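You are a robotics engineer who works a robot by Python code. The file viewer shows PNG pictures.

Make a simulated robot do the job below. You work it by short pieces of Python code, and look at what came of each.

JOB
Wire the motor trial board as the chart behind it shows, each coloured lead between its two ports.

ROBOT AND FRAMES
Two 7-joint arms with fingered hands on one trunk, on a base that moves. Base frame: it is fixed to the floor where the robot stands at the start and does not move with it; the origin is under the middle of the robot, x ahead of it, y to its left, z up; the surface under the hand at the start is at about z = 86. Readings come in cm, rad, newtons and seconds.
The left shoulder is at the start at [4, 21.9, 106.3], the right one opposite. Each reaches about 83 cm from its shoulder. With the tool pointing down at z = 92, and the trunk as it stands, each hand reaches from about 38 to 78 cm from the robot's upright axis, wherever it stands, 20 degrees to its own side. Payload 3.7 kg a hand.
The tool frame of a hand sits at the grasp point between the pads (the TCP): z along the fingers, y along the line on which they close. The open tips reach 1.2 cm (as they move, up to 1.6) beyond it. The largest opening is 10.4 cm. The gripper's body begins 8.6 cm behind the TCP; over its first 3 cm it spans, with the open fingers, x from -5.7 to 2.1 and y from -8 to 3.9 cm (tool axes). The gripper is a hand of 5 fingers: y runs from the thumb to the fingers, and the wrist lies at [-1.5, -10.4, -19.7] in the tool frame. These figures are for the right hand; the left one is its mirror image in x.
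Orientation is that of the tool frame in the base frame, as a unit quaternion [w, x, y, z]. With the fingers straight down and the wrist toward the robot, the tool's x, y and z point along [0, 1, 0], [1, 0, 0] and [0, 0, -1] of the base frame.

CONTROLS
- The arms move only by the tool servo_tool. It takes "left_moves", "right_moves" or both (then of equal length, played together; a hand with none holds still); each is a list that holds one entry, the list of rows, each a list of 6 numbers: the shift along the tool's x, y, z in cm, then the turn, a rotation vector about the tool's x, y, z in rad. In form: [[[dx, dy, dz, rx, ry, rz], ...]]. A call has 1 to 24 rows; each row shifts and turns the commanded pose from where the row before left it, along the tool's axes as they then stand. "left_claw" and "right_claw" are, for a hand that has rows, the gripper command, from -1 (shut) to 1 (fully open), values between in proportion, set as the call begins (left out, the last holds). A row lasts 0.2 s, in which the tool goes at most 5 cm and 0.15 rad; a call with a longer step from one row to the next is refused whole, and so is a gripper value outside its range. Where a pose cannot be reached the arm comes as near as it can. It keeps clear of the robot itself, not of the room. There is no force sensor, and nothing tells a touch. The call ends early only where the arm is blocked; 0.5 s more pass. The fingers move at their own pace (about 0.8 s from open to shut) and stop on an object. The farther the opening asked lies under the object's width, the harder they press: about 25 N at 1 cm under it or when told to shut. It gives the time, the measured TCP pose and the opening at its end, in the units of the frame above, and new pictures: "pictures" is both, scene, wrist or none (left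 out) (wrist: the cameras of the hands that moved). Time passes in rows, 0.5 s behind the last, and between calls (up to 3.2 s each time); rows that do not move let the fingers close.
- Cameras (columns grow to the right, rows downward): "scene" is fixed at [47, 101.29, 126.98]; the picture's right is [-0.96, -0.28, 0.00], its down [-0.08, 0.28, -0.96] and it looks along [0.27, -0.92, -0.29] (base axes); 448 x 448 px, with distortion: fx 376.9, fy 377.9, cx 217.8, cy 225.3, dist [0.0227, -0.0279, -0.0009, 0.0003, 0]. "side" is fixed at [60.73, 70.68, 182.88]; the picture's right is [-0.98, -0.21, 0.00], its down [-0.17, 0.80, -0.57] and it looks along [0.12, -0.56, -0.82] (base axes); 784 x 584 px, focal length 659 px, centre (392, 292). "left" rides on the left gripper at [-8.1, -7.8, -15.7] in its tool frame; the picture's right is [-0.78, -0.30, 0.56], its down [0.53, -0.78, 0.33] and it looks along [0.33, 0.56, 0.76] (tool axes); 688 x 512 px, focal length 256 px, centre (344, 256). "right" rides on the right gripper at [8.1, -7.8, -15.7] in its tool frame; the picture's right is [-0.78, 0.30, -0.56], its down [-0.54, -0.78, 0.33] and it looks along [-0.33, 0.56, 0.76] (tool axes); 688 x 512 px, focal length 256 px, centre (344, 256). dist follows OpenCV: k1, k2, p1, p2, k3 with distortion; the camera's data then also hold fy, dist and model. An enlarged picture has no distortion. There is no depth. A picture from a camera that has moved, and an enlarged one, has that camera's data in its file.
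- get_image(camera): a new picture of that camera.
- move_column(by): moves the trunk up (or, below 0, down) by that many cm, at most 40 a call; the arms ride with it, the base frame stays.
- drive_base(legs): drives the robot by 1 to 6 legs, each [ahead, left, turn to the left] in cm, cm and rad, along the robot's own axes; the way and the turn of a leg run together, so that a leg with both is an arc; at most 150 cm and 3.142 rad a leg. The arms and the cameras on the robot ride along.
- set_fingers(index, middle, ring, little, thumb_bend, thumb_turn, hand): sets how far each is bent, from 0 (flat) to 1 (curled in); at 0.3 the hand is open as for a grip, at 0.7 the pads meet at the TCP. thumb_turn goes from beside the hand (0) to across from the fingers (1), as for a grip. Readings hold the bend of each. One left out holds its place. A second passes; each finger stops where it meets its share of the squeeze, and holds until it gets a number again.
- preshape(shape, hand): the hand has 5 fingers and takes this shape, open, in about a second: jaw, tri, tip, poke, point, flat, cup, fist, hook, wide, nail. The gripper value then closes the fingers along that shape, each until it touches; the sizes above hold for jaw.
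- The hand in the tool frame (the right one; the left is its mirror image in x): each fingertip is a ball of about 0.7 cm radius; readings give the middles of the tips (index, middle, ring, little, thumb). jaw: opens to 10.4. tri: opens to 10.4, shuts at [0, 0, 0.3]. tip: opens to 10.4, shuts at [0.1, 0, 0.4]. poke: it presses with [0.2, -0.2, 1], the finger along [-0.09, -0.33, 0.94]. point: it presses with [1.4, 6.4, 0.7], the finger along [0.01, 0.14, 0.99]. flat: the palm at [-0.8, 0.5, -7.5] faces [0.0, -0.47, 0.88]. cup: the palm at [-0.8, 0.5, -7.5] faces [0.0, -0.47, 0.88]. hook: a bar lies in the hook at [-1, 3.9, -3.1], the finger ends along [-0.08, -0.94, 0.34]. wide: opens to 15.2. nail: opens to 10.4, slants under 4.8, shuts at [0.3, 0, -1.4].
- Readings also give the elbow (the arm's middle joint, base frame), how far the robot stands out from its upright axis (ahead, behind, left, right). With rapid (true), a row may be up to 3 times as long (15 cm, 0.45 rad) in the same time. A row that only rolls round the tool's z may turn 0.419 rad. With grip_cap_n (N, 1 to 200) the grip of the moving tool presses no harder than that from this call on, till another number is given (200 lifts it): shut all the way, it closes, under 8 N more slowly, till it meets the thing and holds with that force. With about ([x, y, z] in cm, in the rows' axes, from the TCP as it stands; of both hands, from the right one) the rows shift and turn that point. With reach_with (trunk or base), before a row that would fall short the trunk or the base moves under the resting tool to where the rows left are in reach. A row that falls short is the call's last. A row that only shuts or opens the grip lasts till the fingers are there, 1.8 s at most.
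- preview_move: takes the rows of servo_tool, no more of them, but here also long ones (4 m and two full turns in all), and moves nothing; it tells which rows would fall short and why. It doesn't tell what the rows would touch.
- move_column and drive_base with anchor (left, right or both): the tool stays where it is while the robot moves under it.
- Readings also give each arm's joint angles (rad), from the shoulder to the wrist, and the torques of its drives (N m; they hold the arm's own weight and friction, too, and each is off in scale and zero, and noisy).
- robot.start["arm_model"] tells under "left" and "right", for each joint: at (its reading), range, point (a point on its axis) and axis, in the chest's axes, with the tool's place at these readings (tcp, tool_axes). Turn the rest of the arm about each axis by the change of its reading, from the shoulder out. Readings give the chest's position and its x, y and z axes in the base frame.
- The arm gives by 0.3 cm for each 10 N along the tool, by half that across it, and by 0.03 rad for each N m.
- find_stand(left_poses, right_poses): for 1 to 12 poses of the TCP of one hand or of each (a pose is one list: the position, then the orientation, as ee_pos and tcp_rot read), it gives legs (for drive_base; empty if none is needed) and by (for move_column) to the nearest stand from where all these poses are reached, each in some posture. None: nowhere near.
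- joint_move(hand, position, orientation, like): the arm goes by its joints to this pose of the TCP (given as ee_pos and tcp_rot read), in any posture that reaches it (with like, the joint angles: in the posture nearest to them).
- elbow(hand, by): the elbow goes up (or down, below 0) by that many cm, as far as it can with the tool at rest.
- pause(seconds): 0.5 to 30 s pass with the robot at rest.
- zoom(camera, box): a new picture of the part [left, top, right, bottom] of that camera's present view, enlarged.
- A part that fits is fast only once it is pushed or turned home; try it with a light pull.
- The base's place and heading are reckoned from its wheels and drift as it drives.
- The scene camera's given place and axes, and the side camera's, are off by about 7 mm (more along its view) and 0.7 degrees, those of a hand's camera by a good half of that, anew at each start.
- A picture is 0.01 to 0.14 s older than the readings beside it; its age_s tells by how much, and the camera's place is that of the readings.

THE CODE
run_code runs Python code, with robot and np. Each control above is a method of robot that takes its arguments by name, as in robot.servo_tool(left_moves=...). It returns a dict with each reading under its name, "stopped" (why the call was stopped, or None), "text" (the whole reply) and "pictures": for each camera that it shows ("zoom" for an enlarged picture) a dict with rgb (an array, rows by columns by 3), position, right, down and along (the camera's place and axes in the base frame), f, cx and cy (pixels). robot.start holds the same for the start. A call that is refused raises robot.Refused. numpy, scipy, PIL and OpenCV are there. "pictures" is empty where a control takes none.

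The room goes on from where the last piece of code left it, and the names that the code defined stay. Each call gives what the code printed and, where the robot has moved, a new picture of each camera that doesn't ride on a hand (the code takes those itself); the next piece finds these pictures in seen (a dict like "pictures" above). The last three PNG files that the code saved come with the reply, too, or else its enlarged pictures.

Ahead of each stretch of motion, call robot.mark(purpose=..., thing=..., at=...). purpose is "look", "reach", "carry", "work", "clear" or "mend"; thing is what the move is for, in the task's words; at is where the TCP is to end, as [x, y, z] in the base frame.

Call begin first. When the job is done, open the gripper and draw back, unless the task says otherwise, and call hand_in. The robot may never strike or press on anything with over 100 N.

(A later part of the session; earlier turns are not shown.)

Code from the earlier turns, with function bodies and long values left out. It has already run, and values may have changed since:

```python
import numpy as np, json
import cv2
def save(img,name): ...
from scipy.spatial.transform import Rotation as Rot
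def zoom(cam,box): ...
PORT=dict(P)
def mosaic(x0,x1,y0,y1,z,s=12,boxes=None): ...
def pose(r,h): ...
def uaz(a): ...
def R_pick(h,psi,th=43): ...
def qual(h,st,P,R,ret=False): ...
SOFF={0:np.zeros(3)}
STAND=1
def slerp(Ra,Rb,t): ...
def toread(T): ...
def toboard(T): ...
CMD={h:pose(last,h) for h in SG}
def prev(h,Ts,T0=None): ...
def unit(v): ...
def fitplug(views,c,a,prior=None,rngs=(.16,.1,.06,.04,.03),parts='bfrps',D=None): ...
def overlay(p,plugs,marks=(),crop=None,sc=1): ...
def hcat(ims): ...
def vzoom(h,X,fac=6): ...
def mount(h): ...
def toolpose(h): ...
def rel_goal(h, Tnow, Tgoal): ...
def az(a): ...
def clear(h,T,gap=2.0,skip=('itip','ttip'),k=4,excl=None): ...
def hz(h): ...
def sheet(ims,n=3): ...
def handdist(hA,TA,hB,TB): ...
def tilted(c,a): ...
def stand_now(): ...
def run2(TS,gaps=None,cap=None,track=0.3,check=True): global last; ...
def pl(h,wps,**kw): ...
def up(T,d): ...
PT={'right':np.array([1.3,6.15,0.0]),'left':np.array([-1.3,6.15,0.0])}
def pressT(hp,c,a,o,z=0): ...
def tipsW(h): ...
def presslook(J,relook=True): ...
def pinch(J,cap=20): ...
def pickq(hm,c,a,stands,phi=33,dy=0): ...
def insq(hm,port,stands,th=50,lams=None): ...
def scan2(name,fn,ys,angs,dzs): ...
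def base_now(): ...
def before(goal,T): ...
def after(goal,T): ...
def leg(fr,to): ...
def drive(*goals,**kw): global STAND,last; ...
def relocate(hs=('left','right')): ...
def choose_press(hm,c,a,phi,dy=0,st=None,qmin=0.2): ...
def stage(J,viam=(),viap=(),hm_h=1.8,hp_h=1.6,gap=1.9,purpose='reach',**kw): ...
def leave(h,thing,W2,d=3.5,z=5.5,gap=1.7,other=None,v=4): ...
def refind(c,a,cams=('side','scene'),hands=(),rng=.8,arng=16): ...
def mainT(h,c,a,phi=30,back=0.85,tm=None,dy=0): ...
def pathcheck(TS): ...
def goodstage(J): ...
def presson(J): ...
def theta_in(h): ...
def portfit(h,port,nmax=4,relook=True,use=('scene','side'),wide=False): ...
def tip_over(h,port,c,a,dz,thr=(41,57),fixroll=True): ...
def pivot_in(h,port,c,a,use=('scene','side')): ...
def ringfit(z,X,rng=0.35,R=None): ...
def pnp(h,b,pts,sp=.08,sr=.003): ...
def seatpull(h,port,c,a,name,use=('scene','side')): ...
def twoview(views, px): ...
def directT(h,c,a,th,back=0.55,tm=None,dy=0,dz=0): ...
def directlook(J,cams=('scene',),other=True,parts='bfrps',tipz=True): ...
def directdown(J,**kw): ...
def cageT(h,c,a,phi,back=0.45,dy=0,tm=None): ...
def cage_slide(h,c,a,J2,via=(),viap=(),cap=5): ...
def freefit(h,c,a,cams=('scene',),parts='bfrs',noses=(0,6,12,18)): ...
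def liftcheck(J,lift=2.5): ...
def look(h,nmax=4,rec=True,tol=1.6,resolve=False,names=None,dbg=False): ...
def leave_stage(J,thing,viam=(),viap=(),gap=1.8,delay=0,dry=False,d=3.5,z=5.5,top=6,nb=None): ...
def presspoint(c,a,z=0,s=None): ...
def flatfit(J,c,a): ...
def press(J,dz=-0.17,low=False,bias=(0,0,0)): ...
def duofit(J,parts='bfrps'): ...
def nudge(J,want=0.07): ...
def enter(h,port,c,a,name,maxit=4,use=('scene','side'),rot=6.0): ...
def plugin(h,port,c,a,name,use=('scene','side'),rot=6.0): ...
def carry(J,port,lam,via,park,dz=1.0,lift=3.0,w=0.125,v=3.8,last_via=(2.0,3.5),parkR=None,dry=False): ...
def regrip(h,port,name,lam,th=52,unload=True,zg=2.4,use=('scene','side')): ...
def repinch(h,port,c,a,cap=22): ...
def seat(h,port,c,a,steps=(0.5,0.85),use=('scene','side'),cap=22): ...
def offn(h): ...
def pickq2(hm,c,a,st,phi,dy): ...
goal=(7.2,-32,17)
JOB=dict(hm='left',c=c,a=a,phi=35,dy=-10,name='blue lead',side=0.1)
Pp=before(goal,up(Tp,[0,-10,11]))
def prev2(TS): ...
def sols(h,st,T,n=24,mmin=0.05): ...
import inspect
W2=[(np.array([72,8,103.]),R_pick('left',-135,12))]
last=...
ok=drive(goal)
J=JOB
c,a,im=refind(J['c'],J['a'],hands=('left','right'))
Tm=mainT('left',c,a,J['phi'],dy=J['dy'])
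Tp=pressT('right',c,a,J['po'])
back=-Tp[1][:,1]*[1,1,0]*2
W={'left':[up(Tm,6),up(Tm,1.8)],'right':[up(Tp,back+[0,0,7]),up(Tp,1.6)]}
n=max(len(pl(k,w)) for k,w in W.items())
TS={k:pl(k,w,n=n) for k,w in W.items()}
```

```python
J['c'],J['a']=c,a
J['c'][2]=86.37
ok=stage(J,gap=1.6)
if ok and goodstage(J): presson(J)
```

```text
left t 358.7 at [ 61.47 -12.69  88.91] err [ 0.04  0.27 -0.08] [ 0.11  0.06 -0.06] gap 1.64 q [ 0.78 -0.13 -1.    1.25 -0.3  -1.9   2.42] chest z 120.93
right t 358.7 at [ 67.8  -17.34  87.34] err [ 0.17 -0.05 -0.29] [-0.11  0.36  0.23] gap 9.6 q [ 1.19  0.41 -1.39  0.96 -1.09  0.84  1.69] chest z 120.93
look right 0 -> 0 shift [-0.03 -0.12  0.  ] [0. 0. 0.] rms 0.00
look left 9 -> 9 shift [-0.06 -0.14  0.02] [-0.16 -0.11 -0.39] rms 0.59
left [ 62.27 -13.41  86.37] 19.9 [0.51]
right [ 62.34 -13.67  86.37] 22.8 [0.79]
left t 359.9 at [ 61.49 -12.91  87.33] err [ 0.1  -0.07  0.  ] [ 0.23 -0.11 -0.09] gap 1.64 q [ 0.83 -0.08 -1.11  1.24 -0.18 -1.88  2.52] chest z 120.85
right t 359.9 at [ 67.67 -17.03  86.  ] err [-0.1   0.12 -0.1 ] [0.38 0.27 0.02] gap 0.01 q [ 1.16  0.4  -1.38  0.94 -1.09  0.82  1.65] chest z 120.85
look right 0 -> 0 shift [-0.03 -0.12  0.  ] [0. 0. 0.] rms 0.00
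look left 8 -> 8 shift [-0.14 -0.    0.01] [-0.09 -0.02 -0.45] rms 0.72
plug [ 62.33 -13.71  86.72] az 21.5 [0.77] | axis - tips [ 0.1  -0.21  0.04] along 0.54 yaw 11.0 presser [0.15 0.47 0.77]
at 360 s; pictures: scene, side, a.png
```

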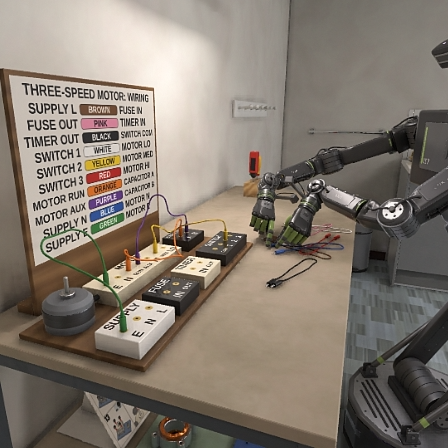

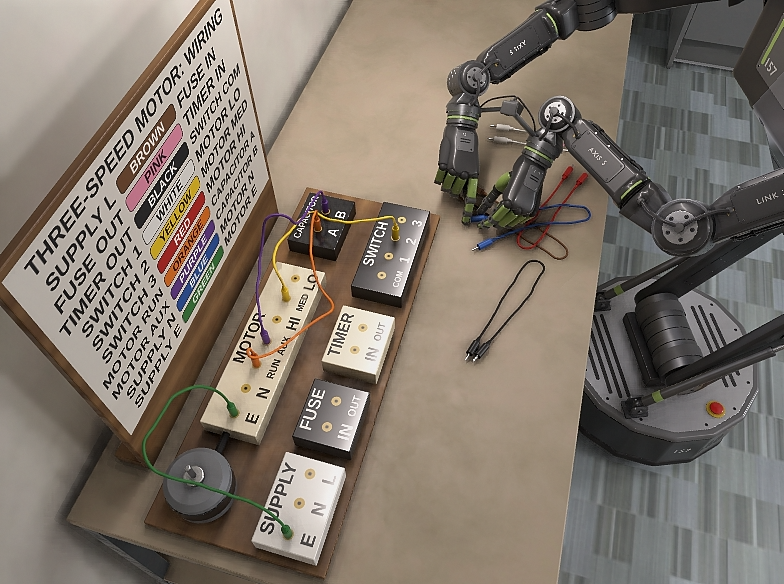

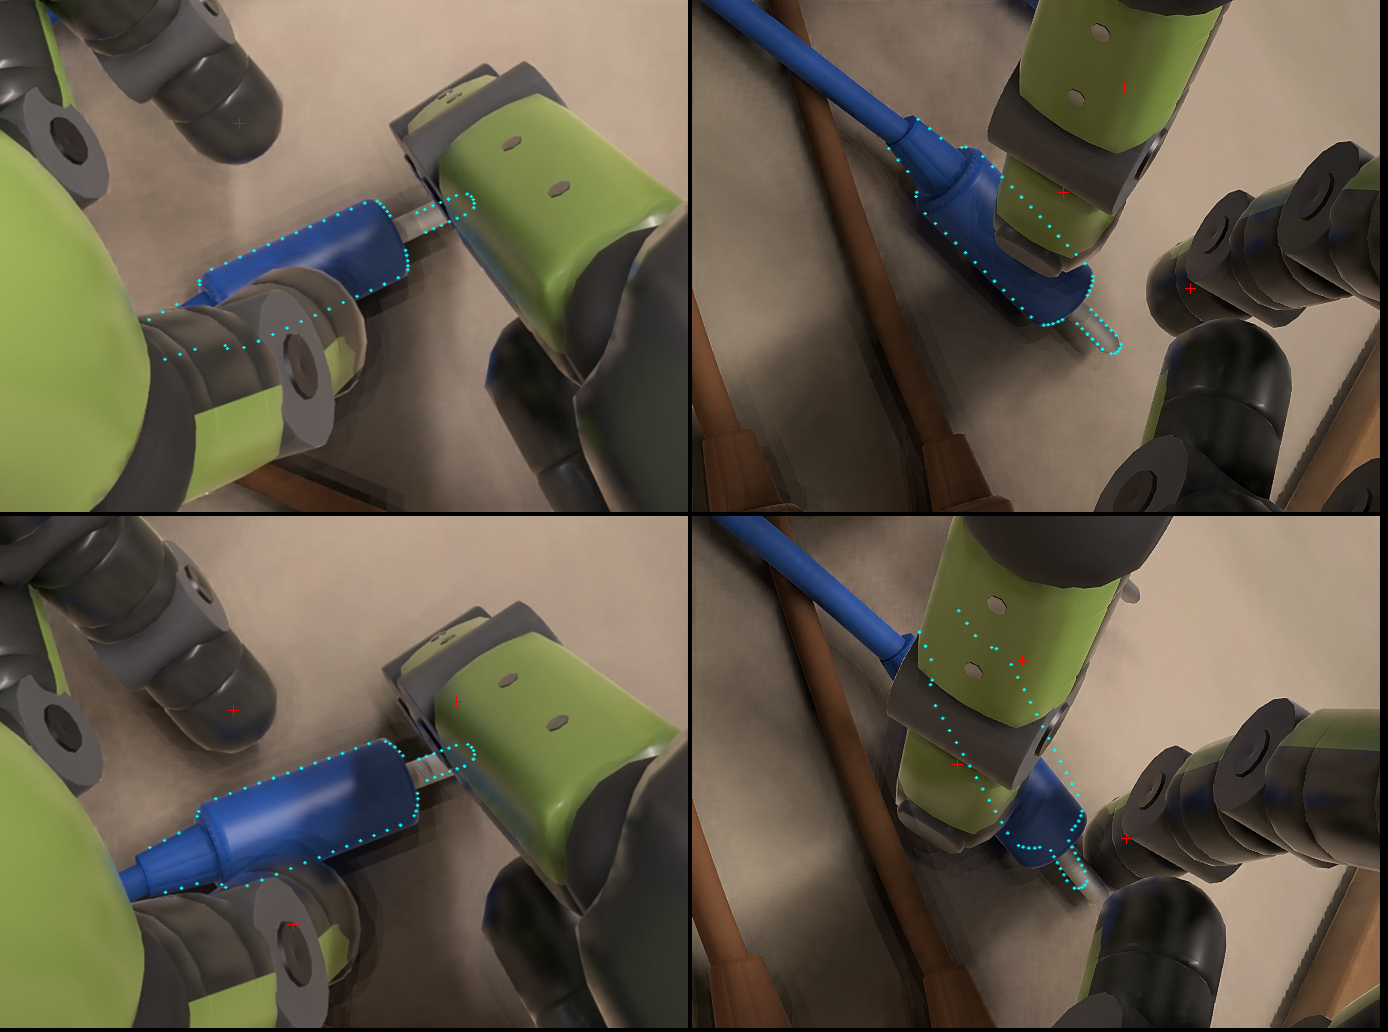

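```python
c0,a0=J['tilt']
cc,aa,im=freefit('left',c0,a0,cams=('scene','side'))
zp=vzoom('right',c0+a0*1.5,6);zm=vzoom('left',c0+a0*1.5,6)
c2,a2,inl=fitplug([zm,zp],cc,aa,parts='bfrsp' if False else 'bfrs',rngs=(.1,.06,.04,.03));print(c2,az(a2),np.degrees(np.arcsin(a2[2])),inl)
print(np.array(last['right_fingertips'][0]),PT['right'],tipsW('right')[0],last['right_finger bends'] if 'right_finger bends' in last else [k for k in last if 'right' in k])
save(sheet([im,hcat([overlay(zm,[(cc,aa)]),overlay(zp,[(cc,aa)],[tipsW('right')[0]])])],1),'a.png')
```

```text
[ 62.33 -13.58  86.43] az 16.2 nose 3.0 [0.77 0.7  0.77] axis-tips [-0.   -0.07 -0.37] along 0.60
[ 62.35 -13.55  86.37] 17.72462254520653 -6.838673798887304 [0.8  0.23]
[1.47 6.3  0.01] [ 1.42  6.17 -0.03] [ 64.53 -12.43  86.84] ['right_ee_pos', 'right_tcp_rot', 'right_finger_gap', 'right_shape', 'right_bend', 'right_fingertips', 'right_joint angles', 'right_joint torques', 'right_elbow', "right joints allow a turn about the tool's z of"]
at 360 s; pictures: a.png
```

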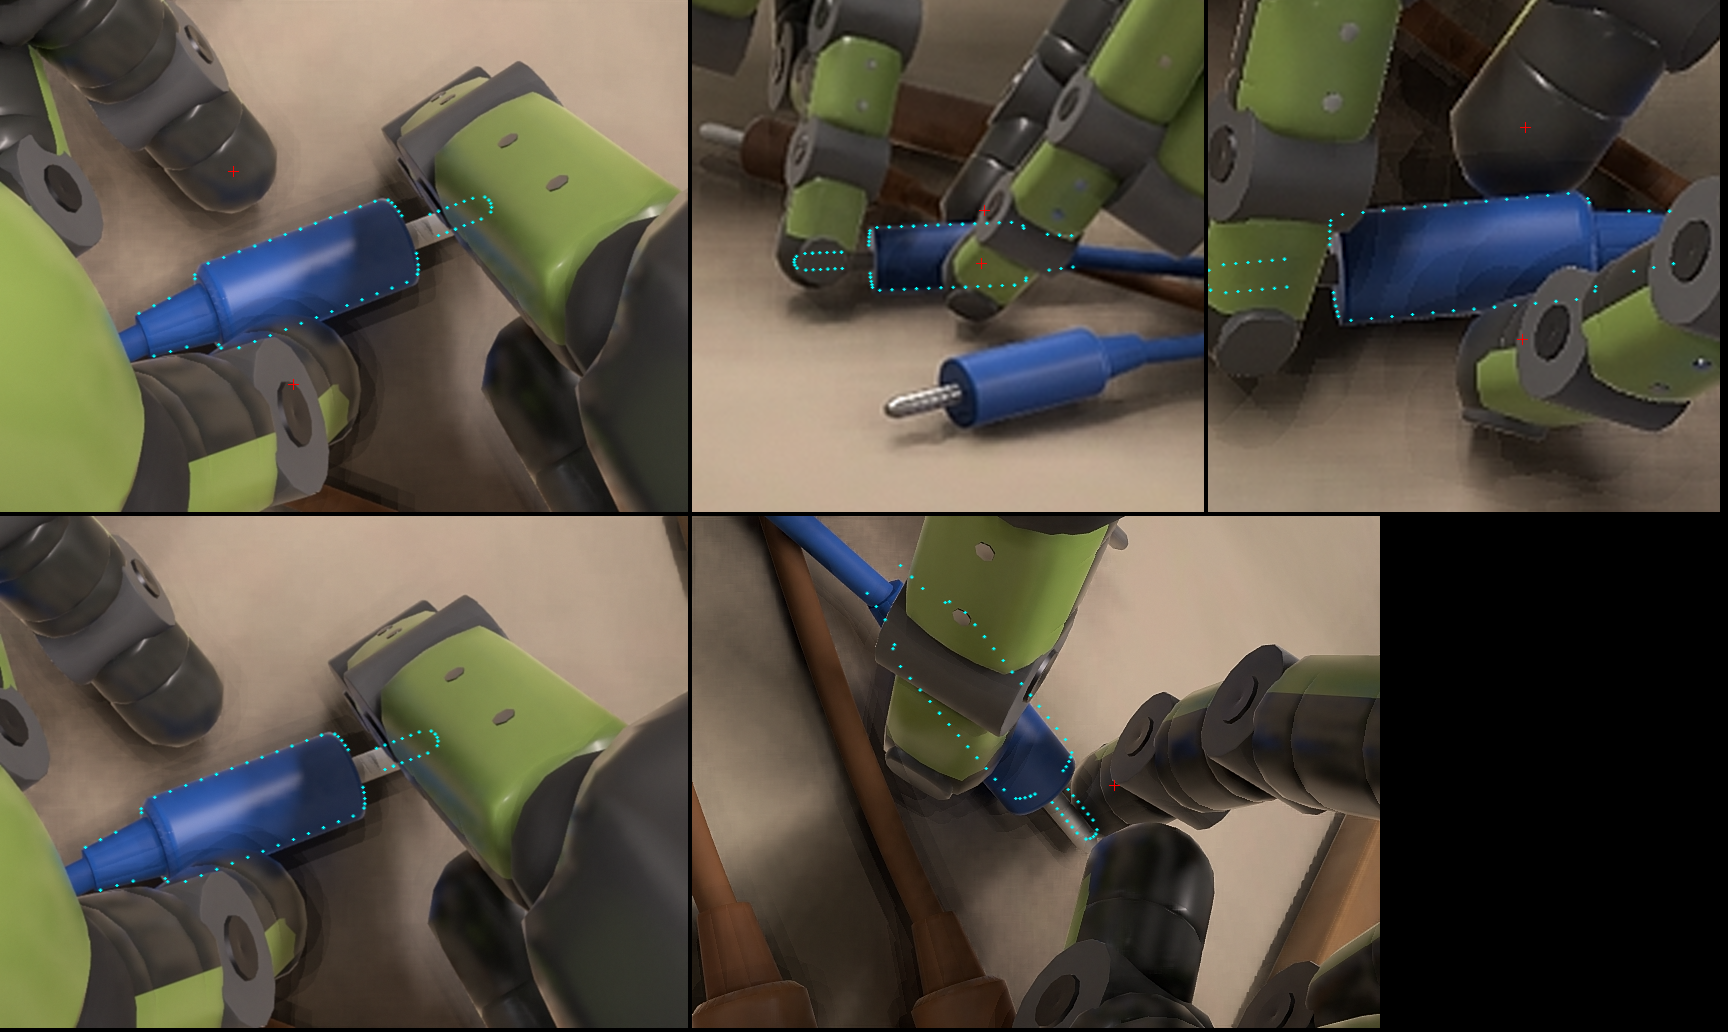

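```python
im=zp['rgb'].copy();save(cv2.resize(im[200:400,280:480],None,fx=4,fy=4,interpolation=cv2.INTER_CUBIC),'b.png')
flatfit(J,np.array([62.35,-13.58,86.36]),unit(np.array([np.cos(.3),np.sin(.3),-0.05])))
for k in ('left','right'):
    c,a,_=J['fit'][k];d=tipsW('right')[0]-(c+2.3*a);n=np.cross([0,0,1],unit(a*[1,1,0]));print(k,'lat',d@n,'along',d@unit(a*[1,1,0]),'z',d[2])
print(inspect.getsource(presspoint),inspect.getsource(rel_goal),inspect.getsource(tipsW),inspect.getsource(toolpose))
```

```text
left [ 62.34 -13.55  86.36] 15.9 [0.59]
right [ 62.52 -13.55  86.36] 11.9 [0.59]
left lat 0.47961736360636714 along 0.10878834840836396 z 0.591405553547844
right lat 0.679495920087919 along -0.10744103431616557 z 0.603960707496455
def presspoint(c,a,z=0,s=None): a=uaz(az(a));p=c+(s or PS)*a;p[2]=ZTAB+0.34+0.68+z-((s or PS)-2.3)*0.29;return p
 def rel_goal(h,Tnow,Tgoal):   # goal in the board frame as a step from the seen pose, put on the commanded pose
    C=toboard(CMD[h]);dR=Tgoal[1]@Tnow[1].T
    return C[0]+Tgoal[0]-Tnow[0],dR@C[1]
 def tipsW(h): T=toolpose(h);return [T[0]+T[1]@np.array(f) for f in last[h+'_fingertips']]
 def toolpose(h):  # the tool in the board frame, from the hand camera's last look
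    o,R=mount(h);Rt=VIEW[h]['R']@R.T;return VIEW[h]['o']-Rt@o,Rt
at 360 s; pictures: b.png, a.png
```

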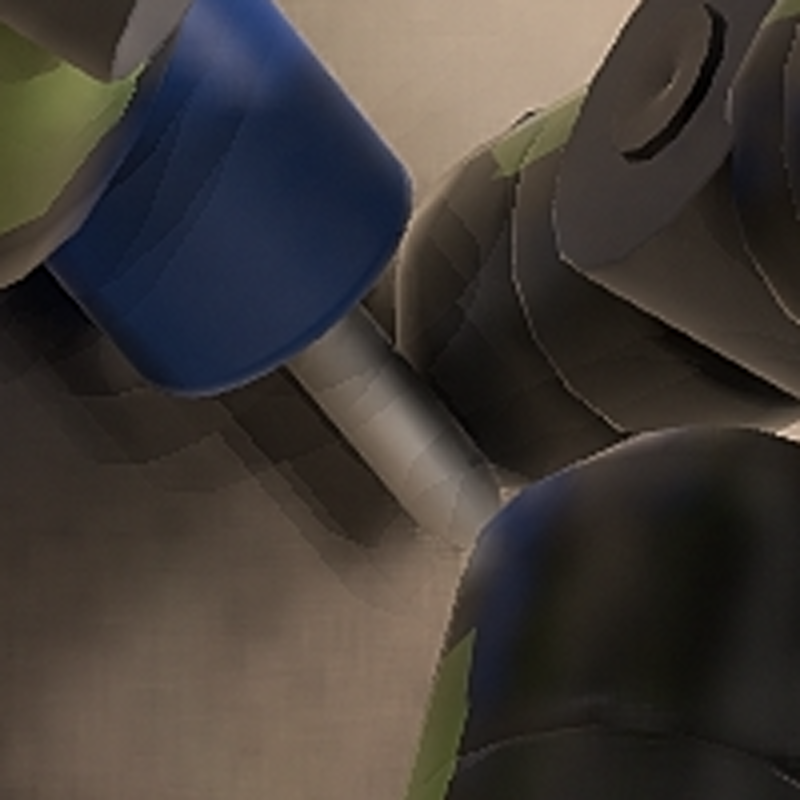

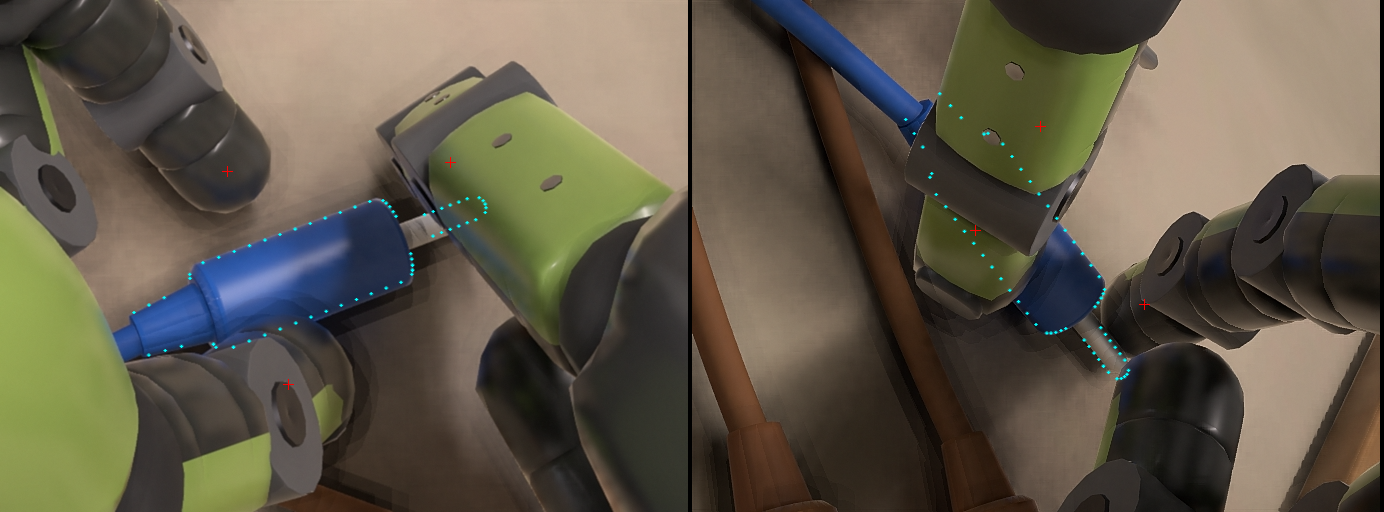

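```python
c,a,_=J['fit']['left'];ah=uaz(14.5);n=np.cross([0,0,1],ah)
Cp=toboard(CMD['right']);d=-0.66*n+0.05*ah
robot.mark(purpose='mend',thing='blue lead',at=(Cp[0]+d).tolist())
run2({'right':[toread(up(Cp,x)) for x in ([0,0,0.6],d*0.9+[0,0,0.75],d+[0,0,0.45],d+[0,0,0.1],d+[0,0,-0.12])]},track=0,check=False)
J['tilt']=tilted(c,a);presslook(J)
im1=cv2.imread('a.png')[...,::-1]
cc,aa,im=freefit('left',*J['tilt'],cams=('scene','side'))
save(sheet([im1,im],1),'a.png')
```

```text
right t 361.5 at [ 67.99 -17.65  85.91] err [ 0.01  0.13 -0.07] [0.47 0.39 0.05] gap 9.62 q [ 1.16  0.41 -1.37  0.94 -1.08  0.83  1.64] chest z 120.86
look right 0 -> 0 shift [-0.03 -0.12  0.  ] [0. 0. 0.] rms 0.00
look left 7 -> 7 shift [-0.15 -0.01  0.01] [-0.11 -0.02 -0.45] rms 0.68
plug [ 62.31 -13.38  86.72] az 24.7 [0.84] | axis - tips [0.   0.05 0.08] along 0.65 yaw 14.1 presser [ 0.32 -0.4   0.77]
[ 62.29 -13.32  86.64] az 24.3 nose 13.3 [0.8  0.77 0.82] axis-tips [-0.05  0.1  -0.04] along 0.68
at 362 s; pictures: scene, side, a.png
```

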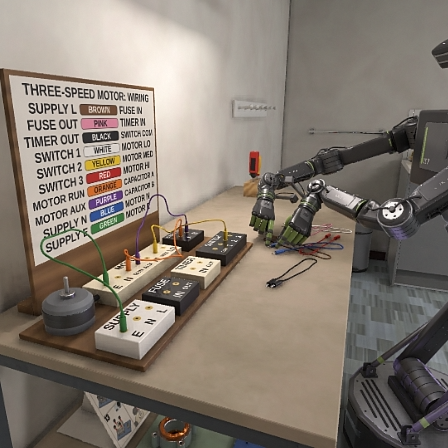

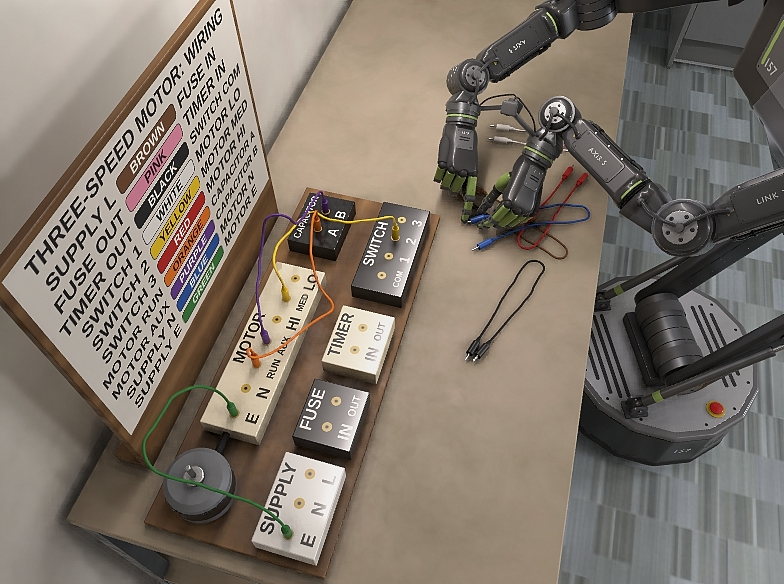

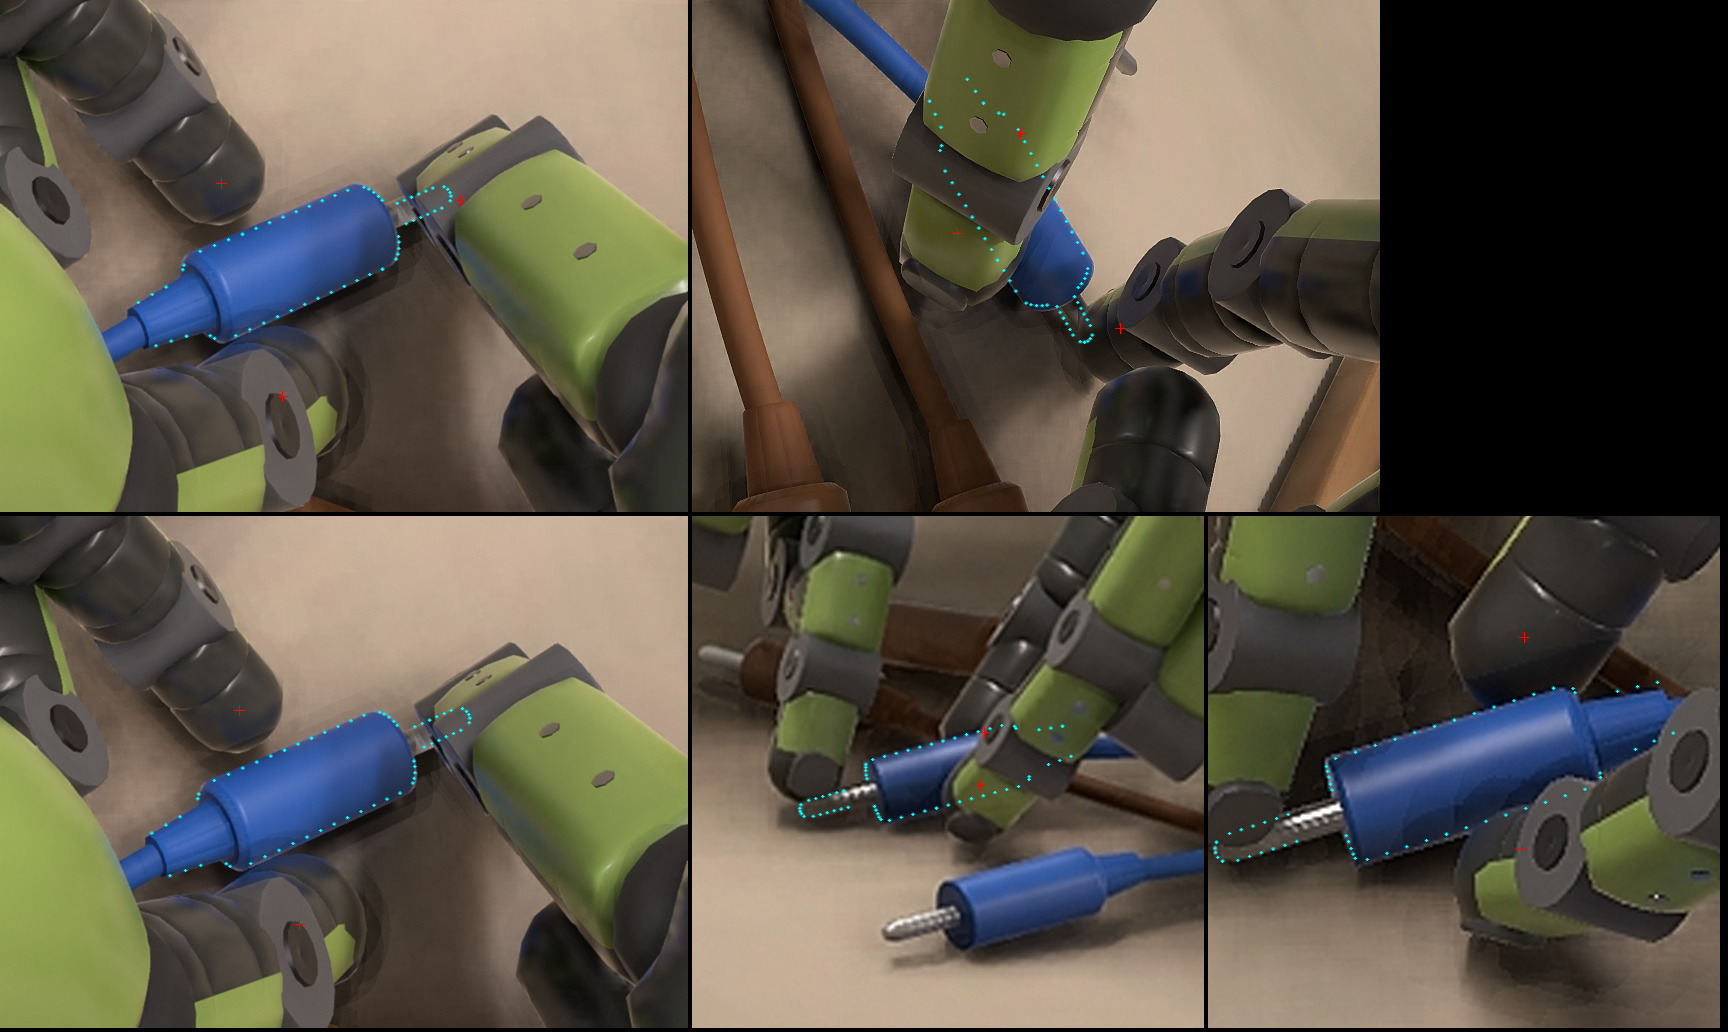

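```python
robot.mark(purpose='reach',thing='blue lead',at=toboard(CMD['left'])[0].tolist())
if pinch(J):
    ok,im=liftcheck(J);print(ok);save(im,'a.png')
```

```text
left t 363.3 at [ 61.46 -12.86  87.34] err [ 0.07 -0.02  0.01] [ 0.32  0.04 -0.06] gap 0.67 q [ 0.83 -0.08 -1.11  1.24 -0.18 -1.88  2.52] chest z 120.86
tips [-0.13  1.03  0.43] [ 0.08 -1.15  0.12] apart 2.21
left t 364.4 at [ 61.55 -13.    89.78] err [ 0.16 -0.16 -0.05] [ 0.23 -0.11 -0.09] gap 0.67 q [ 0.91 -0.06 -1.18  1.29 -0.07 -1.94  2.55] chest z 120.87
right t 364.4 at [ 68.44 -19.83  89.89] err [-0.2  -0.   -0.09] [ 0.28  0.14 -0.  ] gap 9.62 q [ 1.22  0.49 -1.37  1.04 -1.09  0.86  1.71] chest z 120.87
tips [-0.25  0.91  0.36] [ 0.1  -1.06  0.22] apart 2.01
in hand [-0.51  0.    0.77] [-0.65 -0.02  0.76] th 49 along 0.64 [0.66]
True
at 364 s; pictures: scene, side, a.png
```

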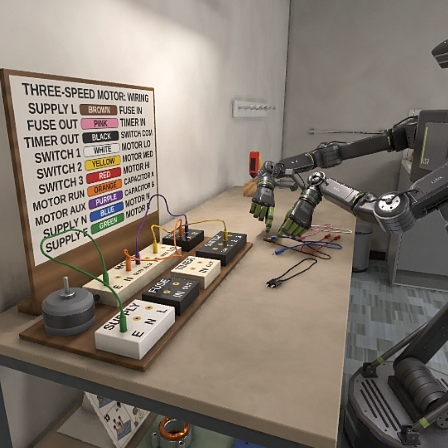

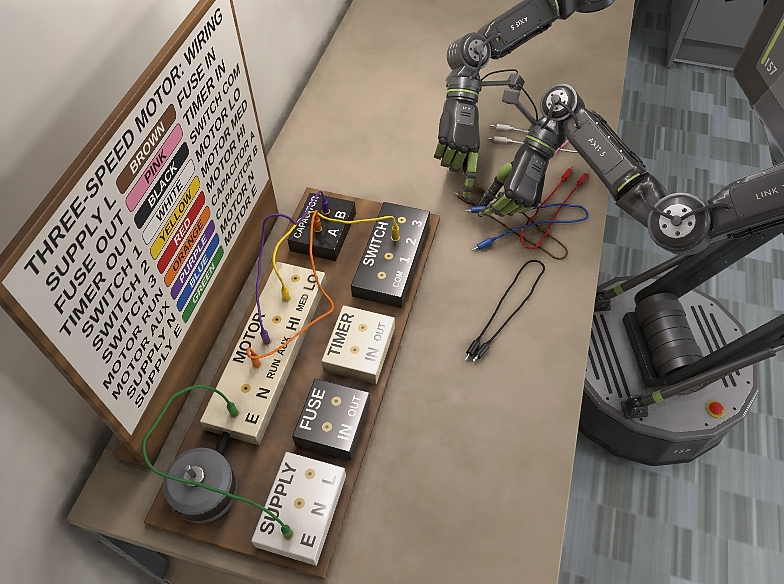

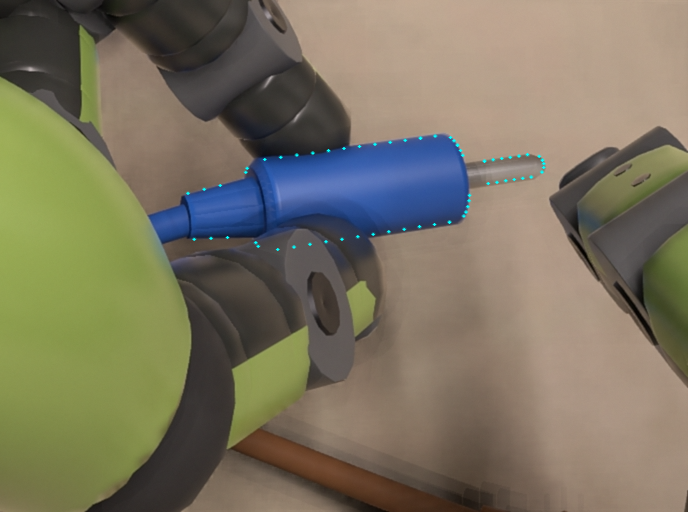

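```python
angs=[-35,-30,-25,-20,-15]
scan2('SUP_N',lambda S:insq('left','SUP_N',S,lams=(180,190,200,210)),[0,3,5.5],angs,[15])
scan2('M_N',lambda S:insq('left','M_N',S),[0,3,5.5],angs,[15,8])
scan2('far',lambda S:np.array([qual('left',st,np.array([67,52,103.]),R_pick('left',-150,0)) for st in S]),[0,3,5.5],angs,[15])
for p,hd in (((64,19),-105),((64,14),-105),((62,20),-100)):
    scan2('pick2 %s'%(p,),lambda S:pickq('left',np.array([*p,86.35]),uaz(hd),S),[0,3,5.5],angs,[15])
```

```text
SUP_N  angs [-35, -30, -25, -20, -15]
   dz=15  y=0 88876 | y=3 89988 | y=5 89998
M_N  angs [-35, -30, -25, -20, -15]
   dz=15  y=0 432.. | y=3 5431. | y=5 6542.
   dz=8   y=0 5431. | y=3 65431 | y=5 76542
far  angs [-35, -30, -25, -20, -15]
   dz=15  y=0 2221. | y=3 45443 | y=5 66655
pick2 (64, 19)  angs [-35, -30, -25, -20, -15]
   dz=15  y=0 ..123 | y=3 .1234 | y=5 01234
pick2 (64, 14)  angs [-35, -30, -25, -20, -15]
   dz=15  y=0 01234 | y=3 12344 | y=5 13445
pick2 (62, 20)  angs [-35, -30, -25, -20, -15]
   dz=15  y=0 ..123 | y=3 .1234 | y=5 01234
at 364 s; pictures: none, as the robot has not moved
```

```python
goal=(9.4,5.0,-24)
TL=before(goal,(np.array([65,-4,110.]),R_pick('left',-130,12)));print(TL[0],az(TL[1][:,2]))
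C=toboard(CMD['left']);Cp=toboard(CMD['right'])
W={'left':[(C[0]+[-0.5,0.5,7],slerp(C[1],TL[1],0.12)),TL],'right':[up(Cp,[-4,-7,8])]}
TS={k:pl(k,w,w=0.125) for k,w in W.items()};print({k:len(v) for k,v in TS.items()});d,e=pathcheck(TS);t=prev2(TS);print(t)
print(after(goal,W['right'][-1])[0])
if t.startswith('every') and d[0]>1.5:
    robot.mark(purpose='carry',thing='blue lead to SUPPLY N',at=(PORT['SUP_N']+[0,0,4]).tolist())
    ok=run2(TS)
    f=np.array(last['left_fingertips']);print(np.linalg.norm(f[0]-f[4]))
```

```text
[ 55.04  -1.06 110.  ] -87.66286597685549
{'left': 16, 'right': 4}
  hands apart min [6.5 1.8] at [0 0] room {'left': ((6.1, 'lPIP', 'table'), 0), 'right': ((6.93, 'tIP', 'table'), 0)}
every row is in reach
left fingertips at the last pose, as now bent (base frame): [[55.9, -0.8, 109.7], [54.7, 1.4, 115.7], [54.3, 3.2, 116.0], [54.2, 4.5, 116.2], [53.9, -0.5, 109.9]]
right fingertips at the last pose, as now bent (base frame): [[61.4, -21.4, 98.8], [64.5, -28.9, 103.4], [65.9, -28.8, 104.3], [67.0, -28.7, 105.0], [61.5, -25.1, 100.6]]
[ 54.33 -30.08  97.82]
left t 368.7 at [ 54.89  -0.51 110.07] err [-0.1  -0.18 -0.08] [ 0.01 -0.03  0.39] gap 0.68 q [ 1.31  0.74 -0.93  1.74  1.21 -1.41  0.66] chest z 120.78
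right t 368.7 at [ 64.55 -26.81  97.99] err [-0.07  0.01  0.01] [ 0.2   0.02 -0.14] gap 9.62 q [ 1.32  0.81 -1.38  1.48 -1.11  0.89  1.93] chest z 120.78
2.0549209230527583
at 369 s; pictures: scene, side
```

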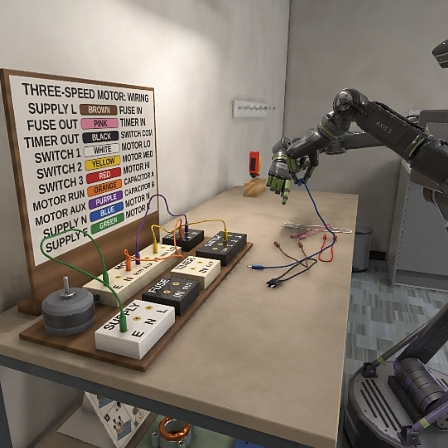

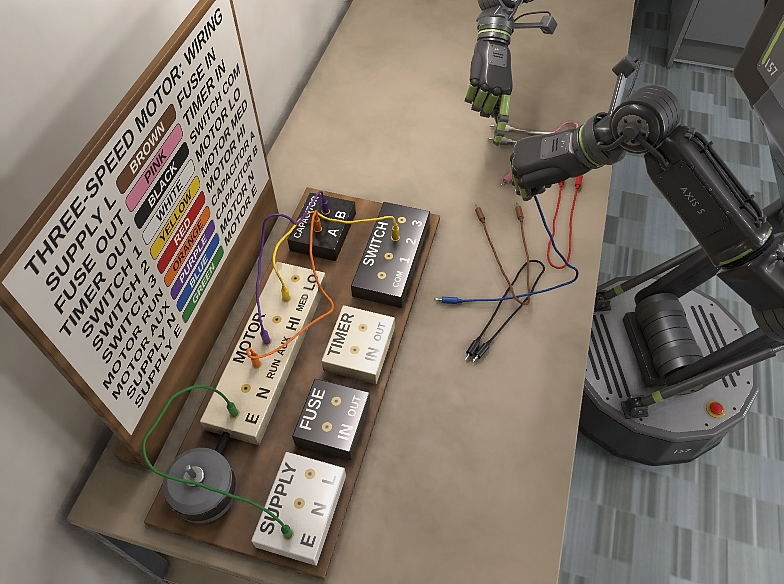

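```python
a=zoom('side',[420,170,620,370])['rgb'];b=zoom('scene',[235,170,365,300])['rgb']
l=robot.get_image(camera='left')['pictures']['left']['rgb'];r=robot.get_image(camera='right')['pictures']['right']['rgb']
save(sheet([a,b,l,r],2),'a.png')
save(mosaic(38,80,-48,25,86.3,14),'b.png')
```

```text
at 369 s; pictures: a.png, b.png
```

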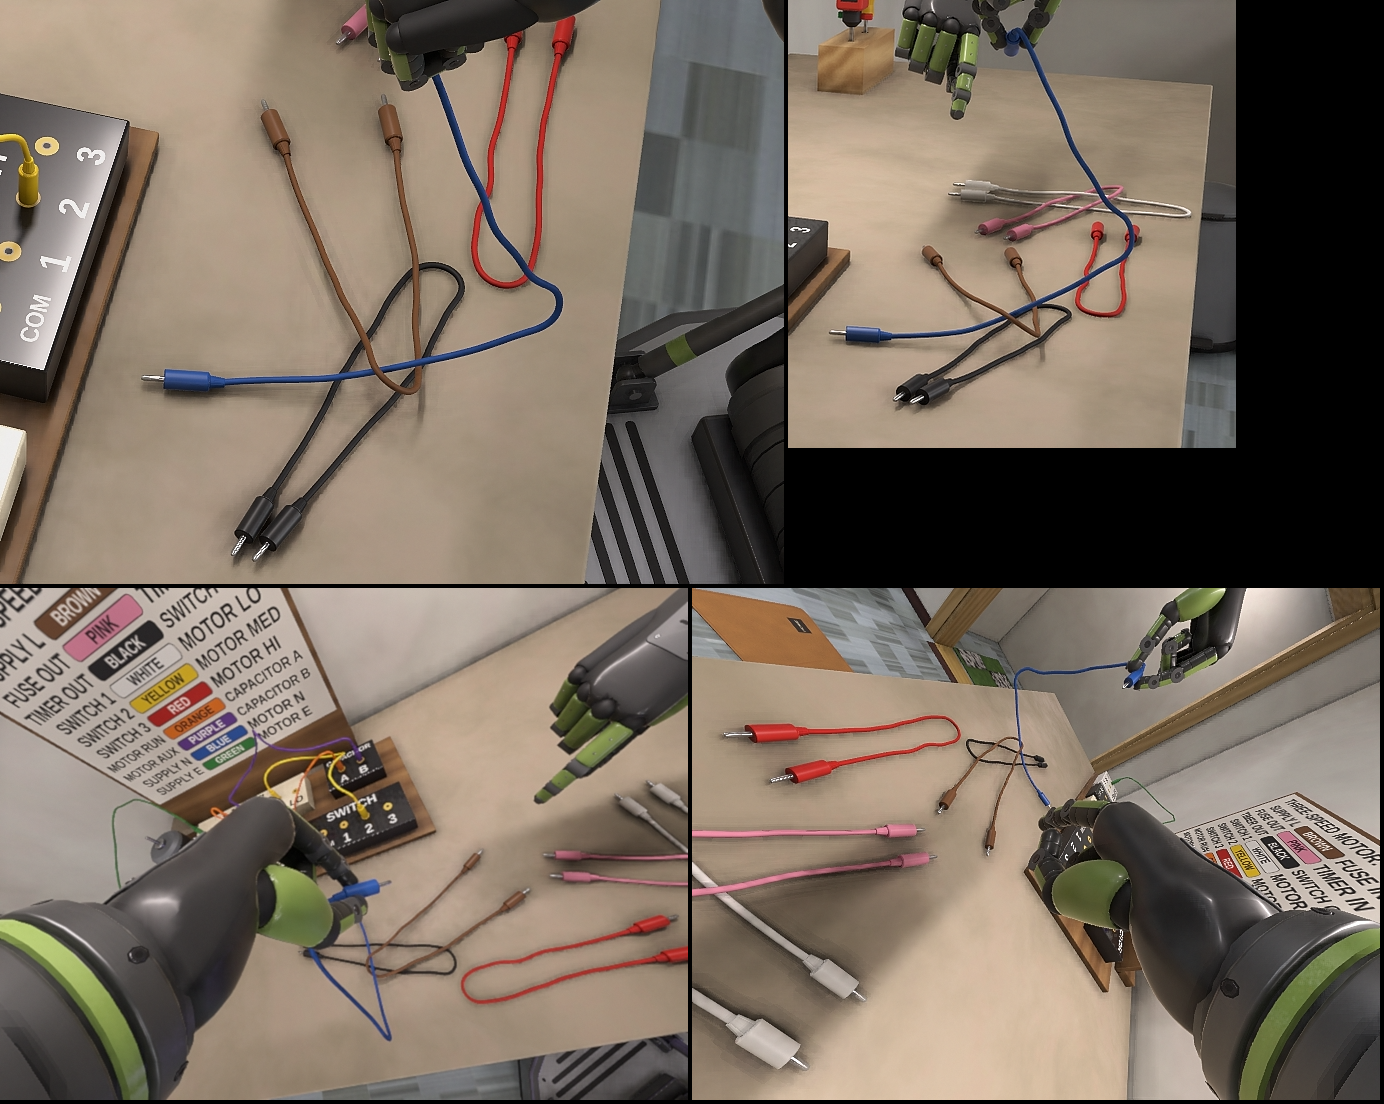

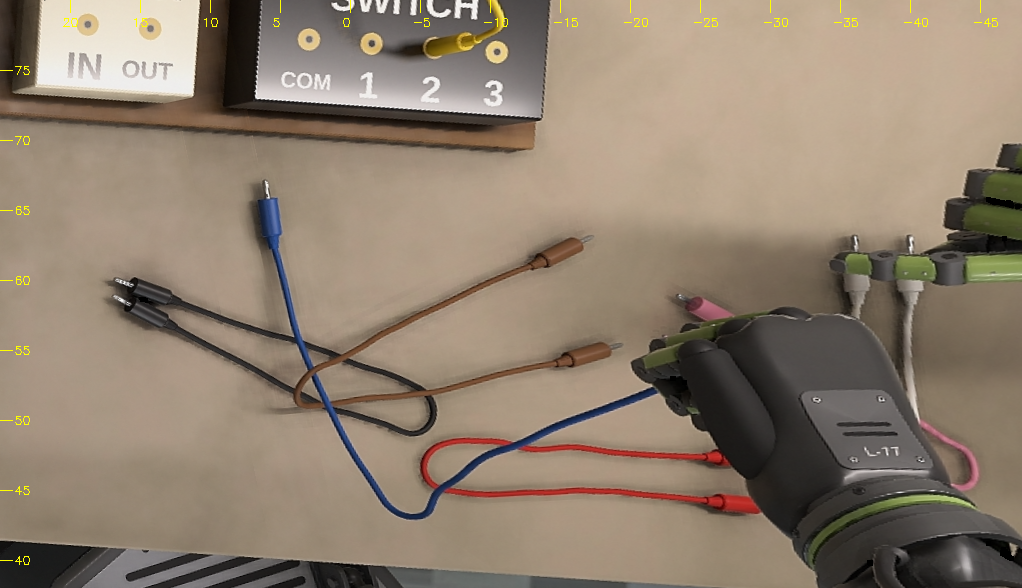

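```python
st=(9.9,5.0,-23,14.6)
for p in ((56,3,134),(60,8,134),(65,17,131)):
    print(p)
    for th in (-40,-20,0,20,40,60):
        print('  th',th,[ (psi,round(qual('left',st,np.array(p,float),R_pick('left',psi,th)),2)) for psi in (-170,-150,-130,-110,-90)])
print(after(goal,toboard(CMD['left']))[0])
```

```text
(56, 3, 134)
  th -40 [(-170, np.float64(0.58)), (-150, np.float64(0.44)), (-130, np.float64(0.29)), (-110, np.float64(0.26)), (-90, np.float64(0.2))]
  th -20 [(-170, np.float64(0.56)), (-150, np.float64(0.5)), (-130, np.float64(0.36)), (-110, np.float64(0.27)), (-90, np.float64(0.22))]
  th 0 [(-170, np.float64(0.56)), (-150, np.float64(0.55)), (-130, np.float64(0.46)), (-110, np.float64(0.41)), (-90, np.float64(0.29))]
  th 20 [(-170, np.float64(0.42)), (-150, np.float64(0.58)), (-130, np.float64(0.6)), (-110, np.float64(0.52)), (-90, np.float64(0.44))]
  th 40 [(-170, np.float64(0.3)), (-150, np.float64(0.51)), (-130, np.float64(0.68)), (-110, np.float64(0.66)), (-90, np.float64(0.52))]
  th 60 [(-170, np.float64(0.23)), (-150, np.float64(0.49)), (-130, np.float64(0.76)), (-110, np.float64(0.55)), (-90, np.float64(0.35))]
(60, 8, 134)
  th -40 [(-170, np.float64(0.59)), (-150, np.float64(0.47)), (-130, np.float64(0.35)), (-110, np.float64(0.24)), (-90, np.float64(0.21))]
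  th -20 [(-170, np.float64(0.56)), (-150, np.float64(0.51)), (-130, np.float64(0.38)), (-110, np.float64(0.31)), (-90, np.float64(0.23))]
  th 0 [(-170, np.float64(0.47)), (-150, np.float64(0.5)), (-130, np.float64(0.47)), (-110, np.float64(0.41)), (-90, np.float64(0.28))]
  th 20 [(-170, np.float64(0.33)), (-150, np.float64(0.49)), (-130, np.float64(0.53)), (-110, np.float64(0.53)), (-90, np.float64(0.45))]
  th 40 [(-170, np.float64(0.24)), (-150, np.float64(0.41)), (-130, np.float64(0.63)), (-110, np.float64(0.68)), (-90, np.float64(0.61))]
  th 60 [(-170, np.float64(0.11)), (-150, np.float64(0.38)), (-130, np.float64(0.63)), (-110, np.float64(0.7)), (-90, np.float64(0.46))]
(65, 17, 131)
  th -40 [(-170, np.float64(0.61)), (-150, np.float64(0.54)), (-130, np.float64(0.41)), (-110, np.float64(0.3)), (-90, np.float64(0.2))]
  th -20 [(-170, np.float64(0.51)), (-150, np.float64(0.49)), (-130, np.float64(0.41)), (-110, np.float64(0.35)), (-90, np.float64(0.29))]
  th 0 [(-170, np.float64(0.44)), (-150, np.float64(0.49)), (-130, np.float64(0.47)), (-110, np.float64(0.42)), (-90, np.float64(0.34))]
  th 20 [(-170, np.float64(0.24)), (-150, np.float64(0.43)), (-130, np.float64(0.51)), (-110, np.float64(0.55)), (-90, np.float64(0.55))]
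  th 40 [(-170, -1), (-150, np.float64(0.26)), (-130, np.float64(0.53)), (-110, np.float64(0.67)), (-90, np.float64(0.72))]
  th 60 [(-170, -1), (-150, np.float64(0.21)), (-130, np.float64(0.47)), (-110, np.float64(0.75)), (-90, np.float64(0.63))]
[ 64.94  -4.02 109.98]
at 369 s; pictures: none, as the robot has not moved
```

```python
ok=drive(goal);print(base_now())
relocate(('left',))
print(base_now(),stand_now(),SOFF[STAND])
a=zoom('side',[400,150,640,390])['rgb'];b=zoom('scene',[215,150,365,300])['rgb']
save(hcat([a,b]),'a.png');print(toboard(CMD['left'])[0],toboard(CMD['right'])[0])
```

```text
legs [[-0.3  37.73 -0.74]]
t 371.7 stopped None [9.49, 4.87, -0.415]
(np.float64(9.470966250869026), np.float64(4.104054979448026), np.float64(-23.660672359944822))
rings 5 matched 4.9 turn -0.5 shift [ 0.   -0.25]
rms 1.87 N 64
left [-0.17 -0.18 -0.09] [ 0.07 -0.18 -0.36] +- [0.02 0.03 0.03]
right [-0.19 -0.28 -0.18] [ 0.01 -0.22  0.28] +- [0.06 0.07 0.06]
GZ -0.15 [0. 0. 0.] +- [0.02 0.   0.   0.  ] stand [ 0.   -0.92] -0.39 last e [0.   0.02 0.02] [ 0.03 -0.02 -0.  ]
(np.float64(9.385926610555245), np.float64(4.408929202578924), np.float64(-24.169916917404294)) (np.float64(9.6), np.float64(4.33), -23.947944979359914, np.float64(14.670000000000002)) [ 0.   -0.92 -0.01]
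[ 64.99  -5.14 109.91] [ 54.19 -30.93  97.77]
at 372 s; pictures: scene, side, a.png
```

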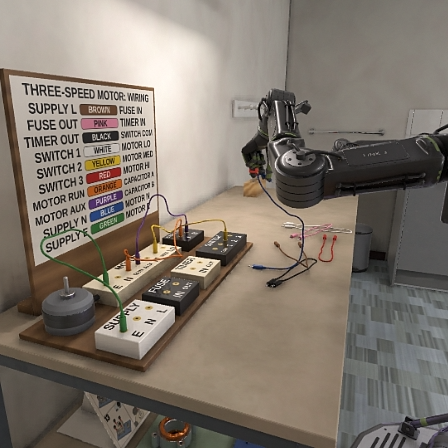

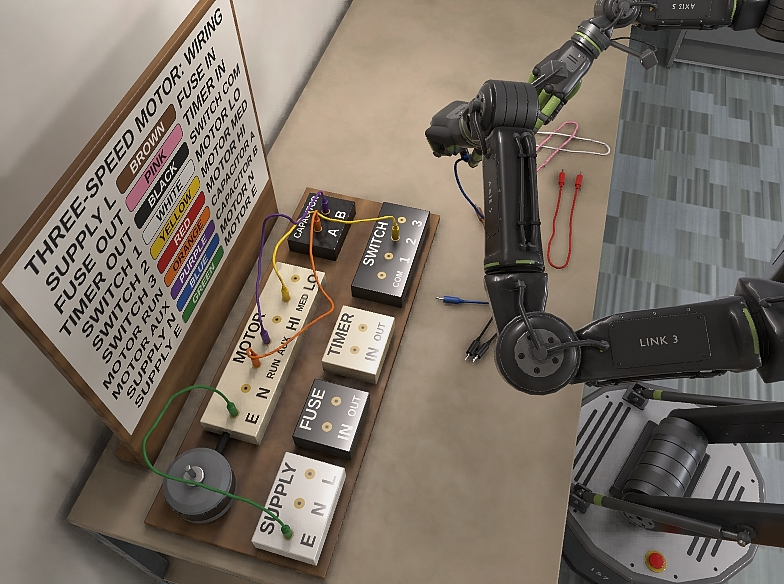

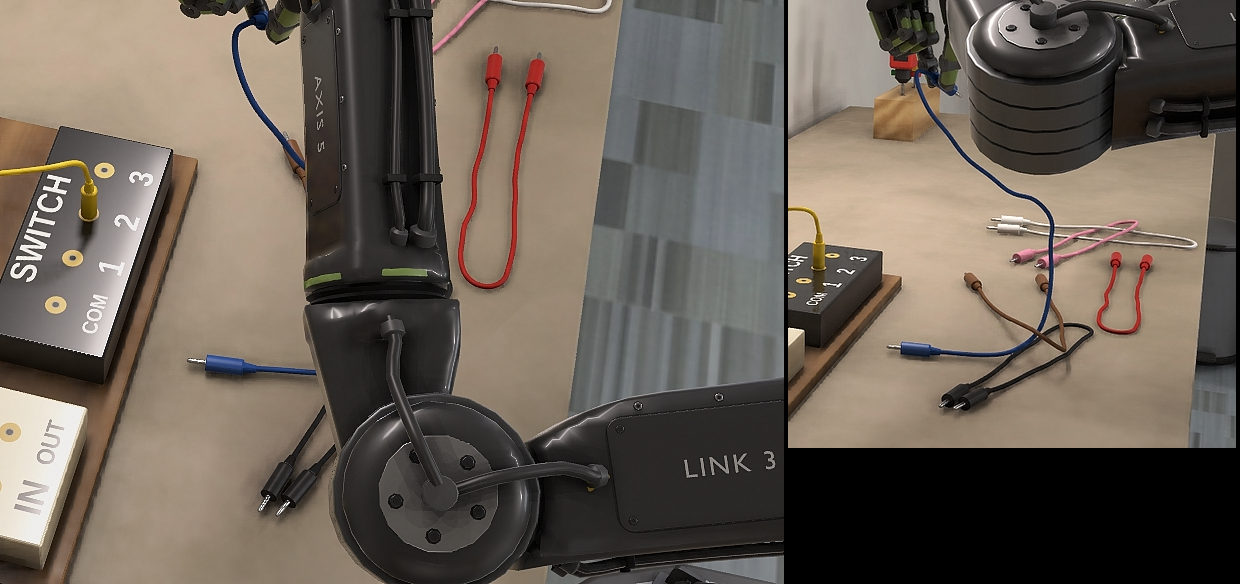

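```python
h='left';C=toboard(CMD[h])
T1=(np.array([54,2,135.]),R_pick('left',-135,18))
W=[(np.array([58,-1,120.]),slerp(C[1],T1[1],.5)),T1]
TS={h:pl(h,W,v=3.0)};t=prev(h,TS[h]);print(len(TS[h]),t)
if t.startswith('every'):
    robot.mark(purpose='mend',thing='blue lead, out of the brown loop',at=T1[0].tolist())
    run2(TS)
    f=np.array(last['left_fingertips']);print(np.linalg.norm(f[0]-f[4]))
    a=zoom('side',[400,150,640,390])['rgb'];b=zoom('scene',[200,70,420,300])['rgb']
    save(hcat([a,b,hz('left')['rgb']]),'a.png')
```

```text
11 every row is in reach
left fingertips at the last pose, as now bent (base frame): [[54.5, 2.0, 134.8], [55.7, 4.9, 140.5], [56.8, 6.3, 140.5], [57.7, 7.3, 140.6], [53.2, 3.6, 134.9]]
left t 374.8 at [ 54.14   2.79 134.91] err [ 0.08 -0.04 -0.24] [ 0.03 -0.13  0.12] gap 0.68 q [ 1.9   0.76 -0.83  1.64  1.74 -1.81  0.78] chest z 120.87
2.0643643089338664
at 377 s; pictures: scene, side, a.png
```

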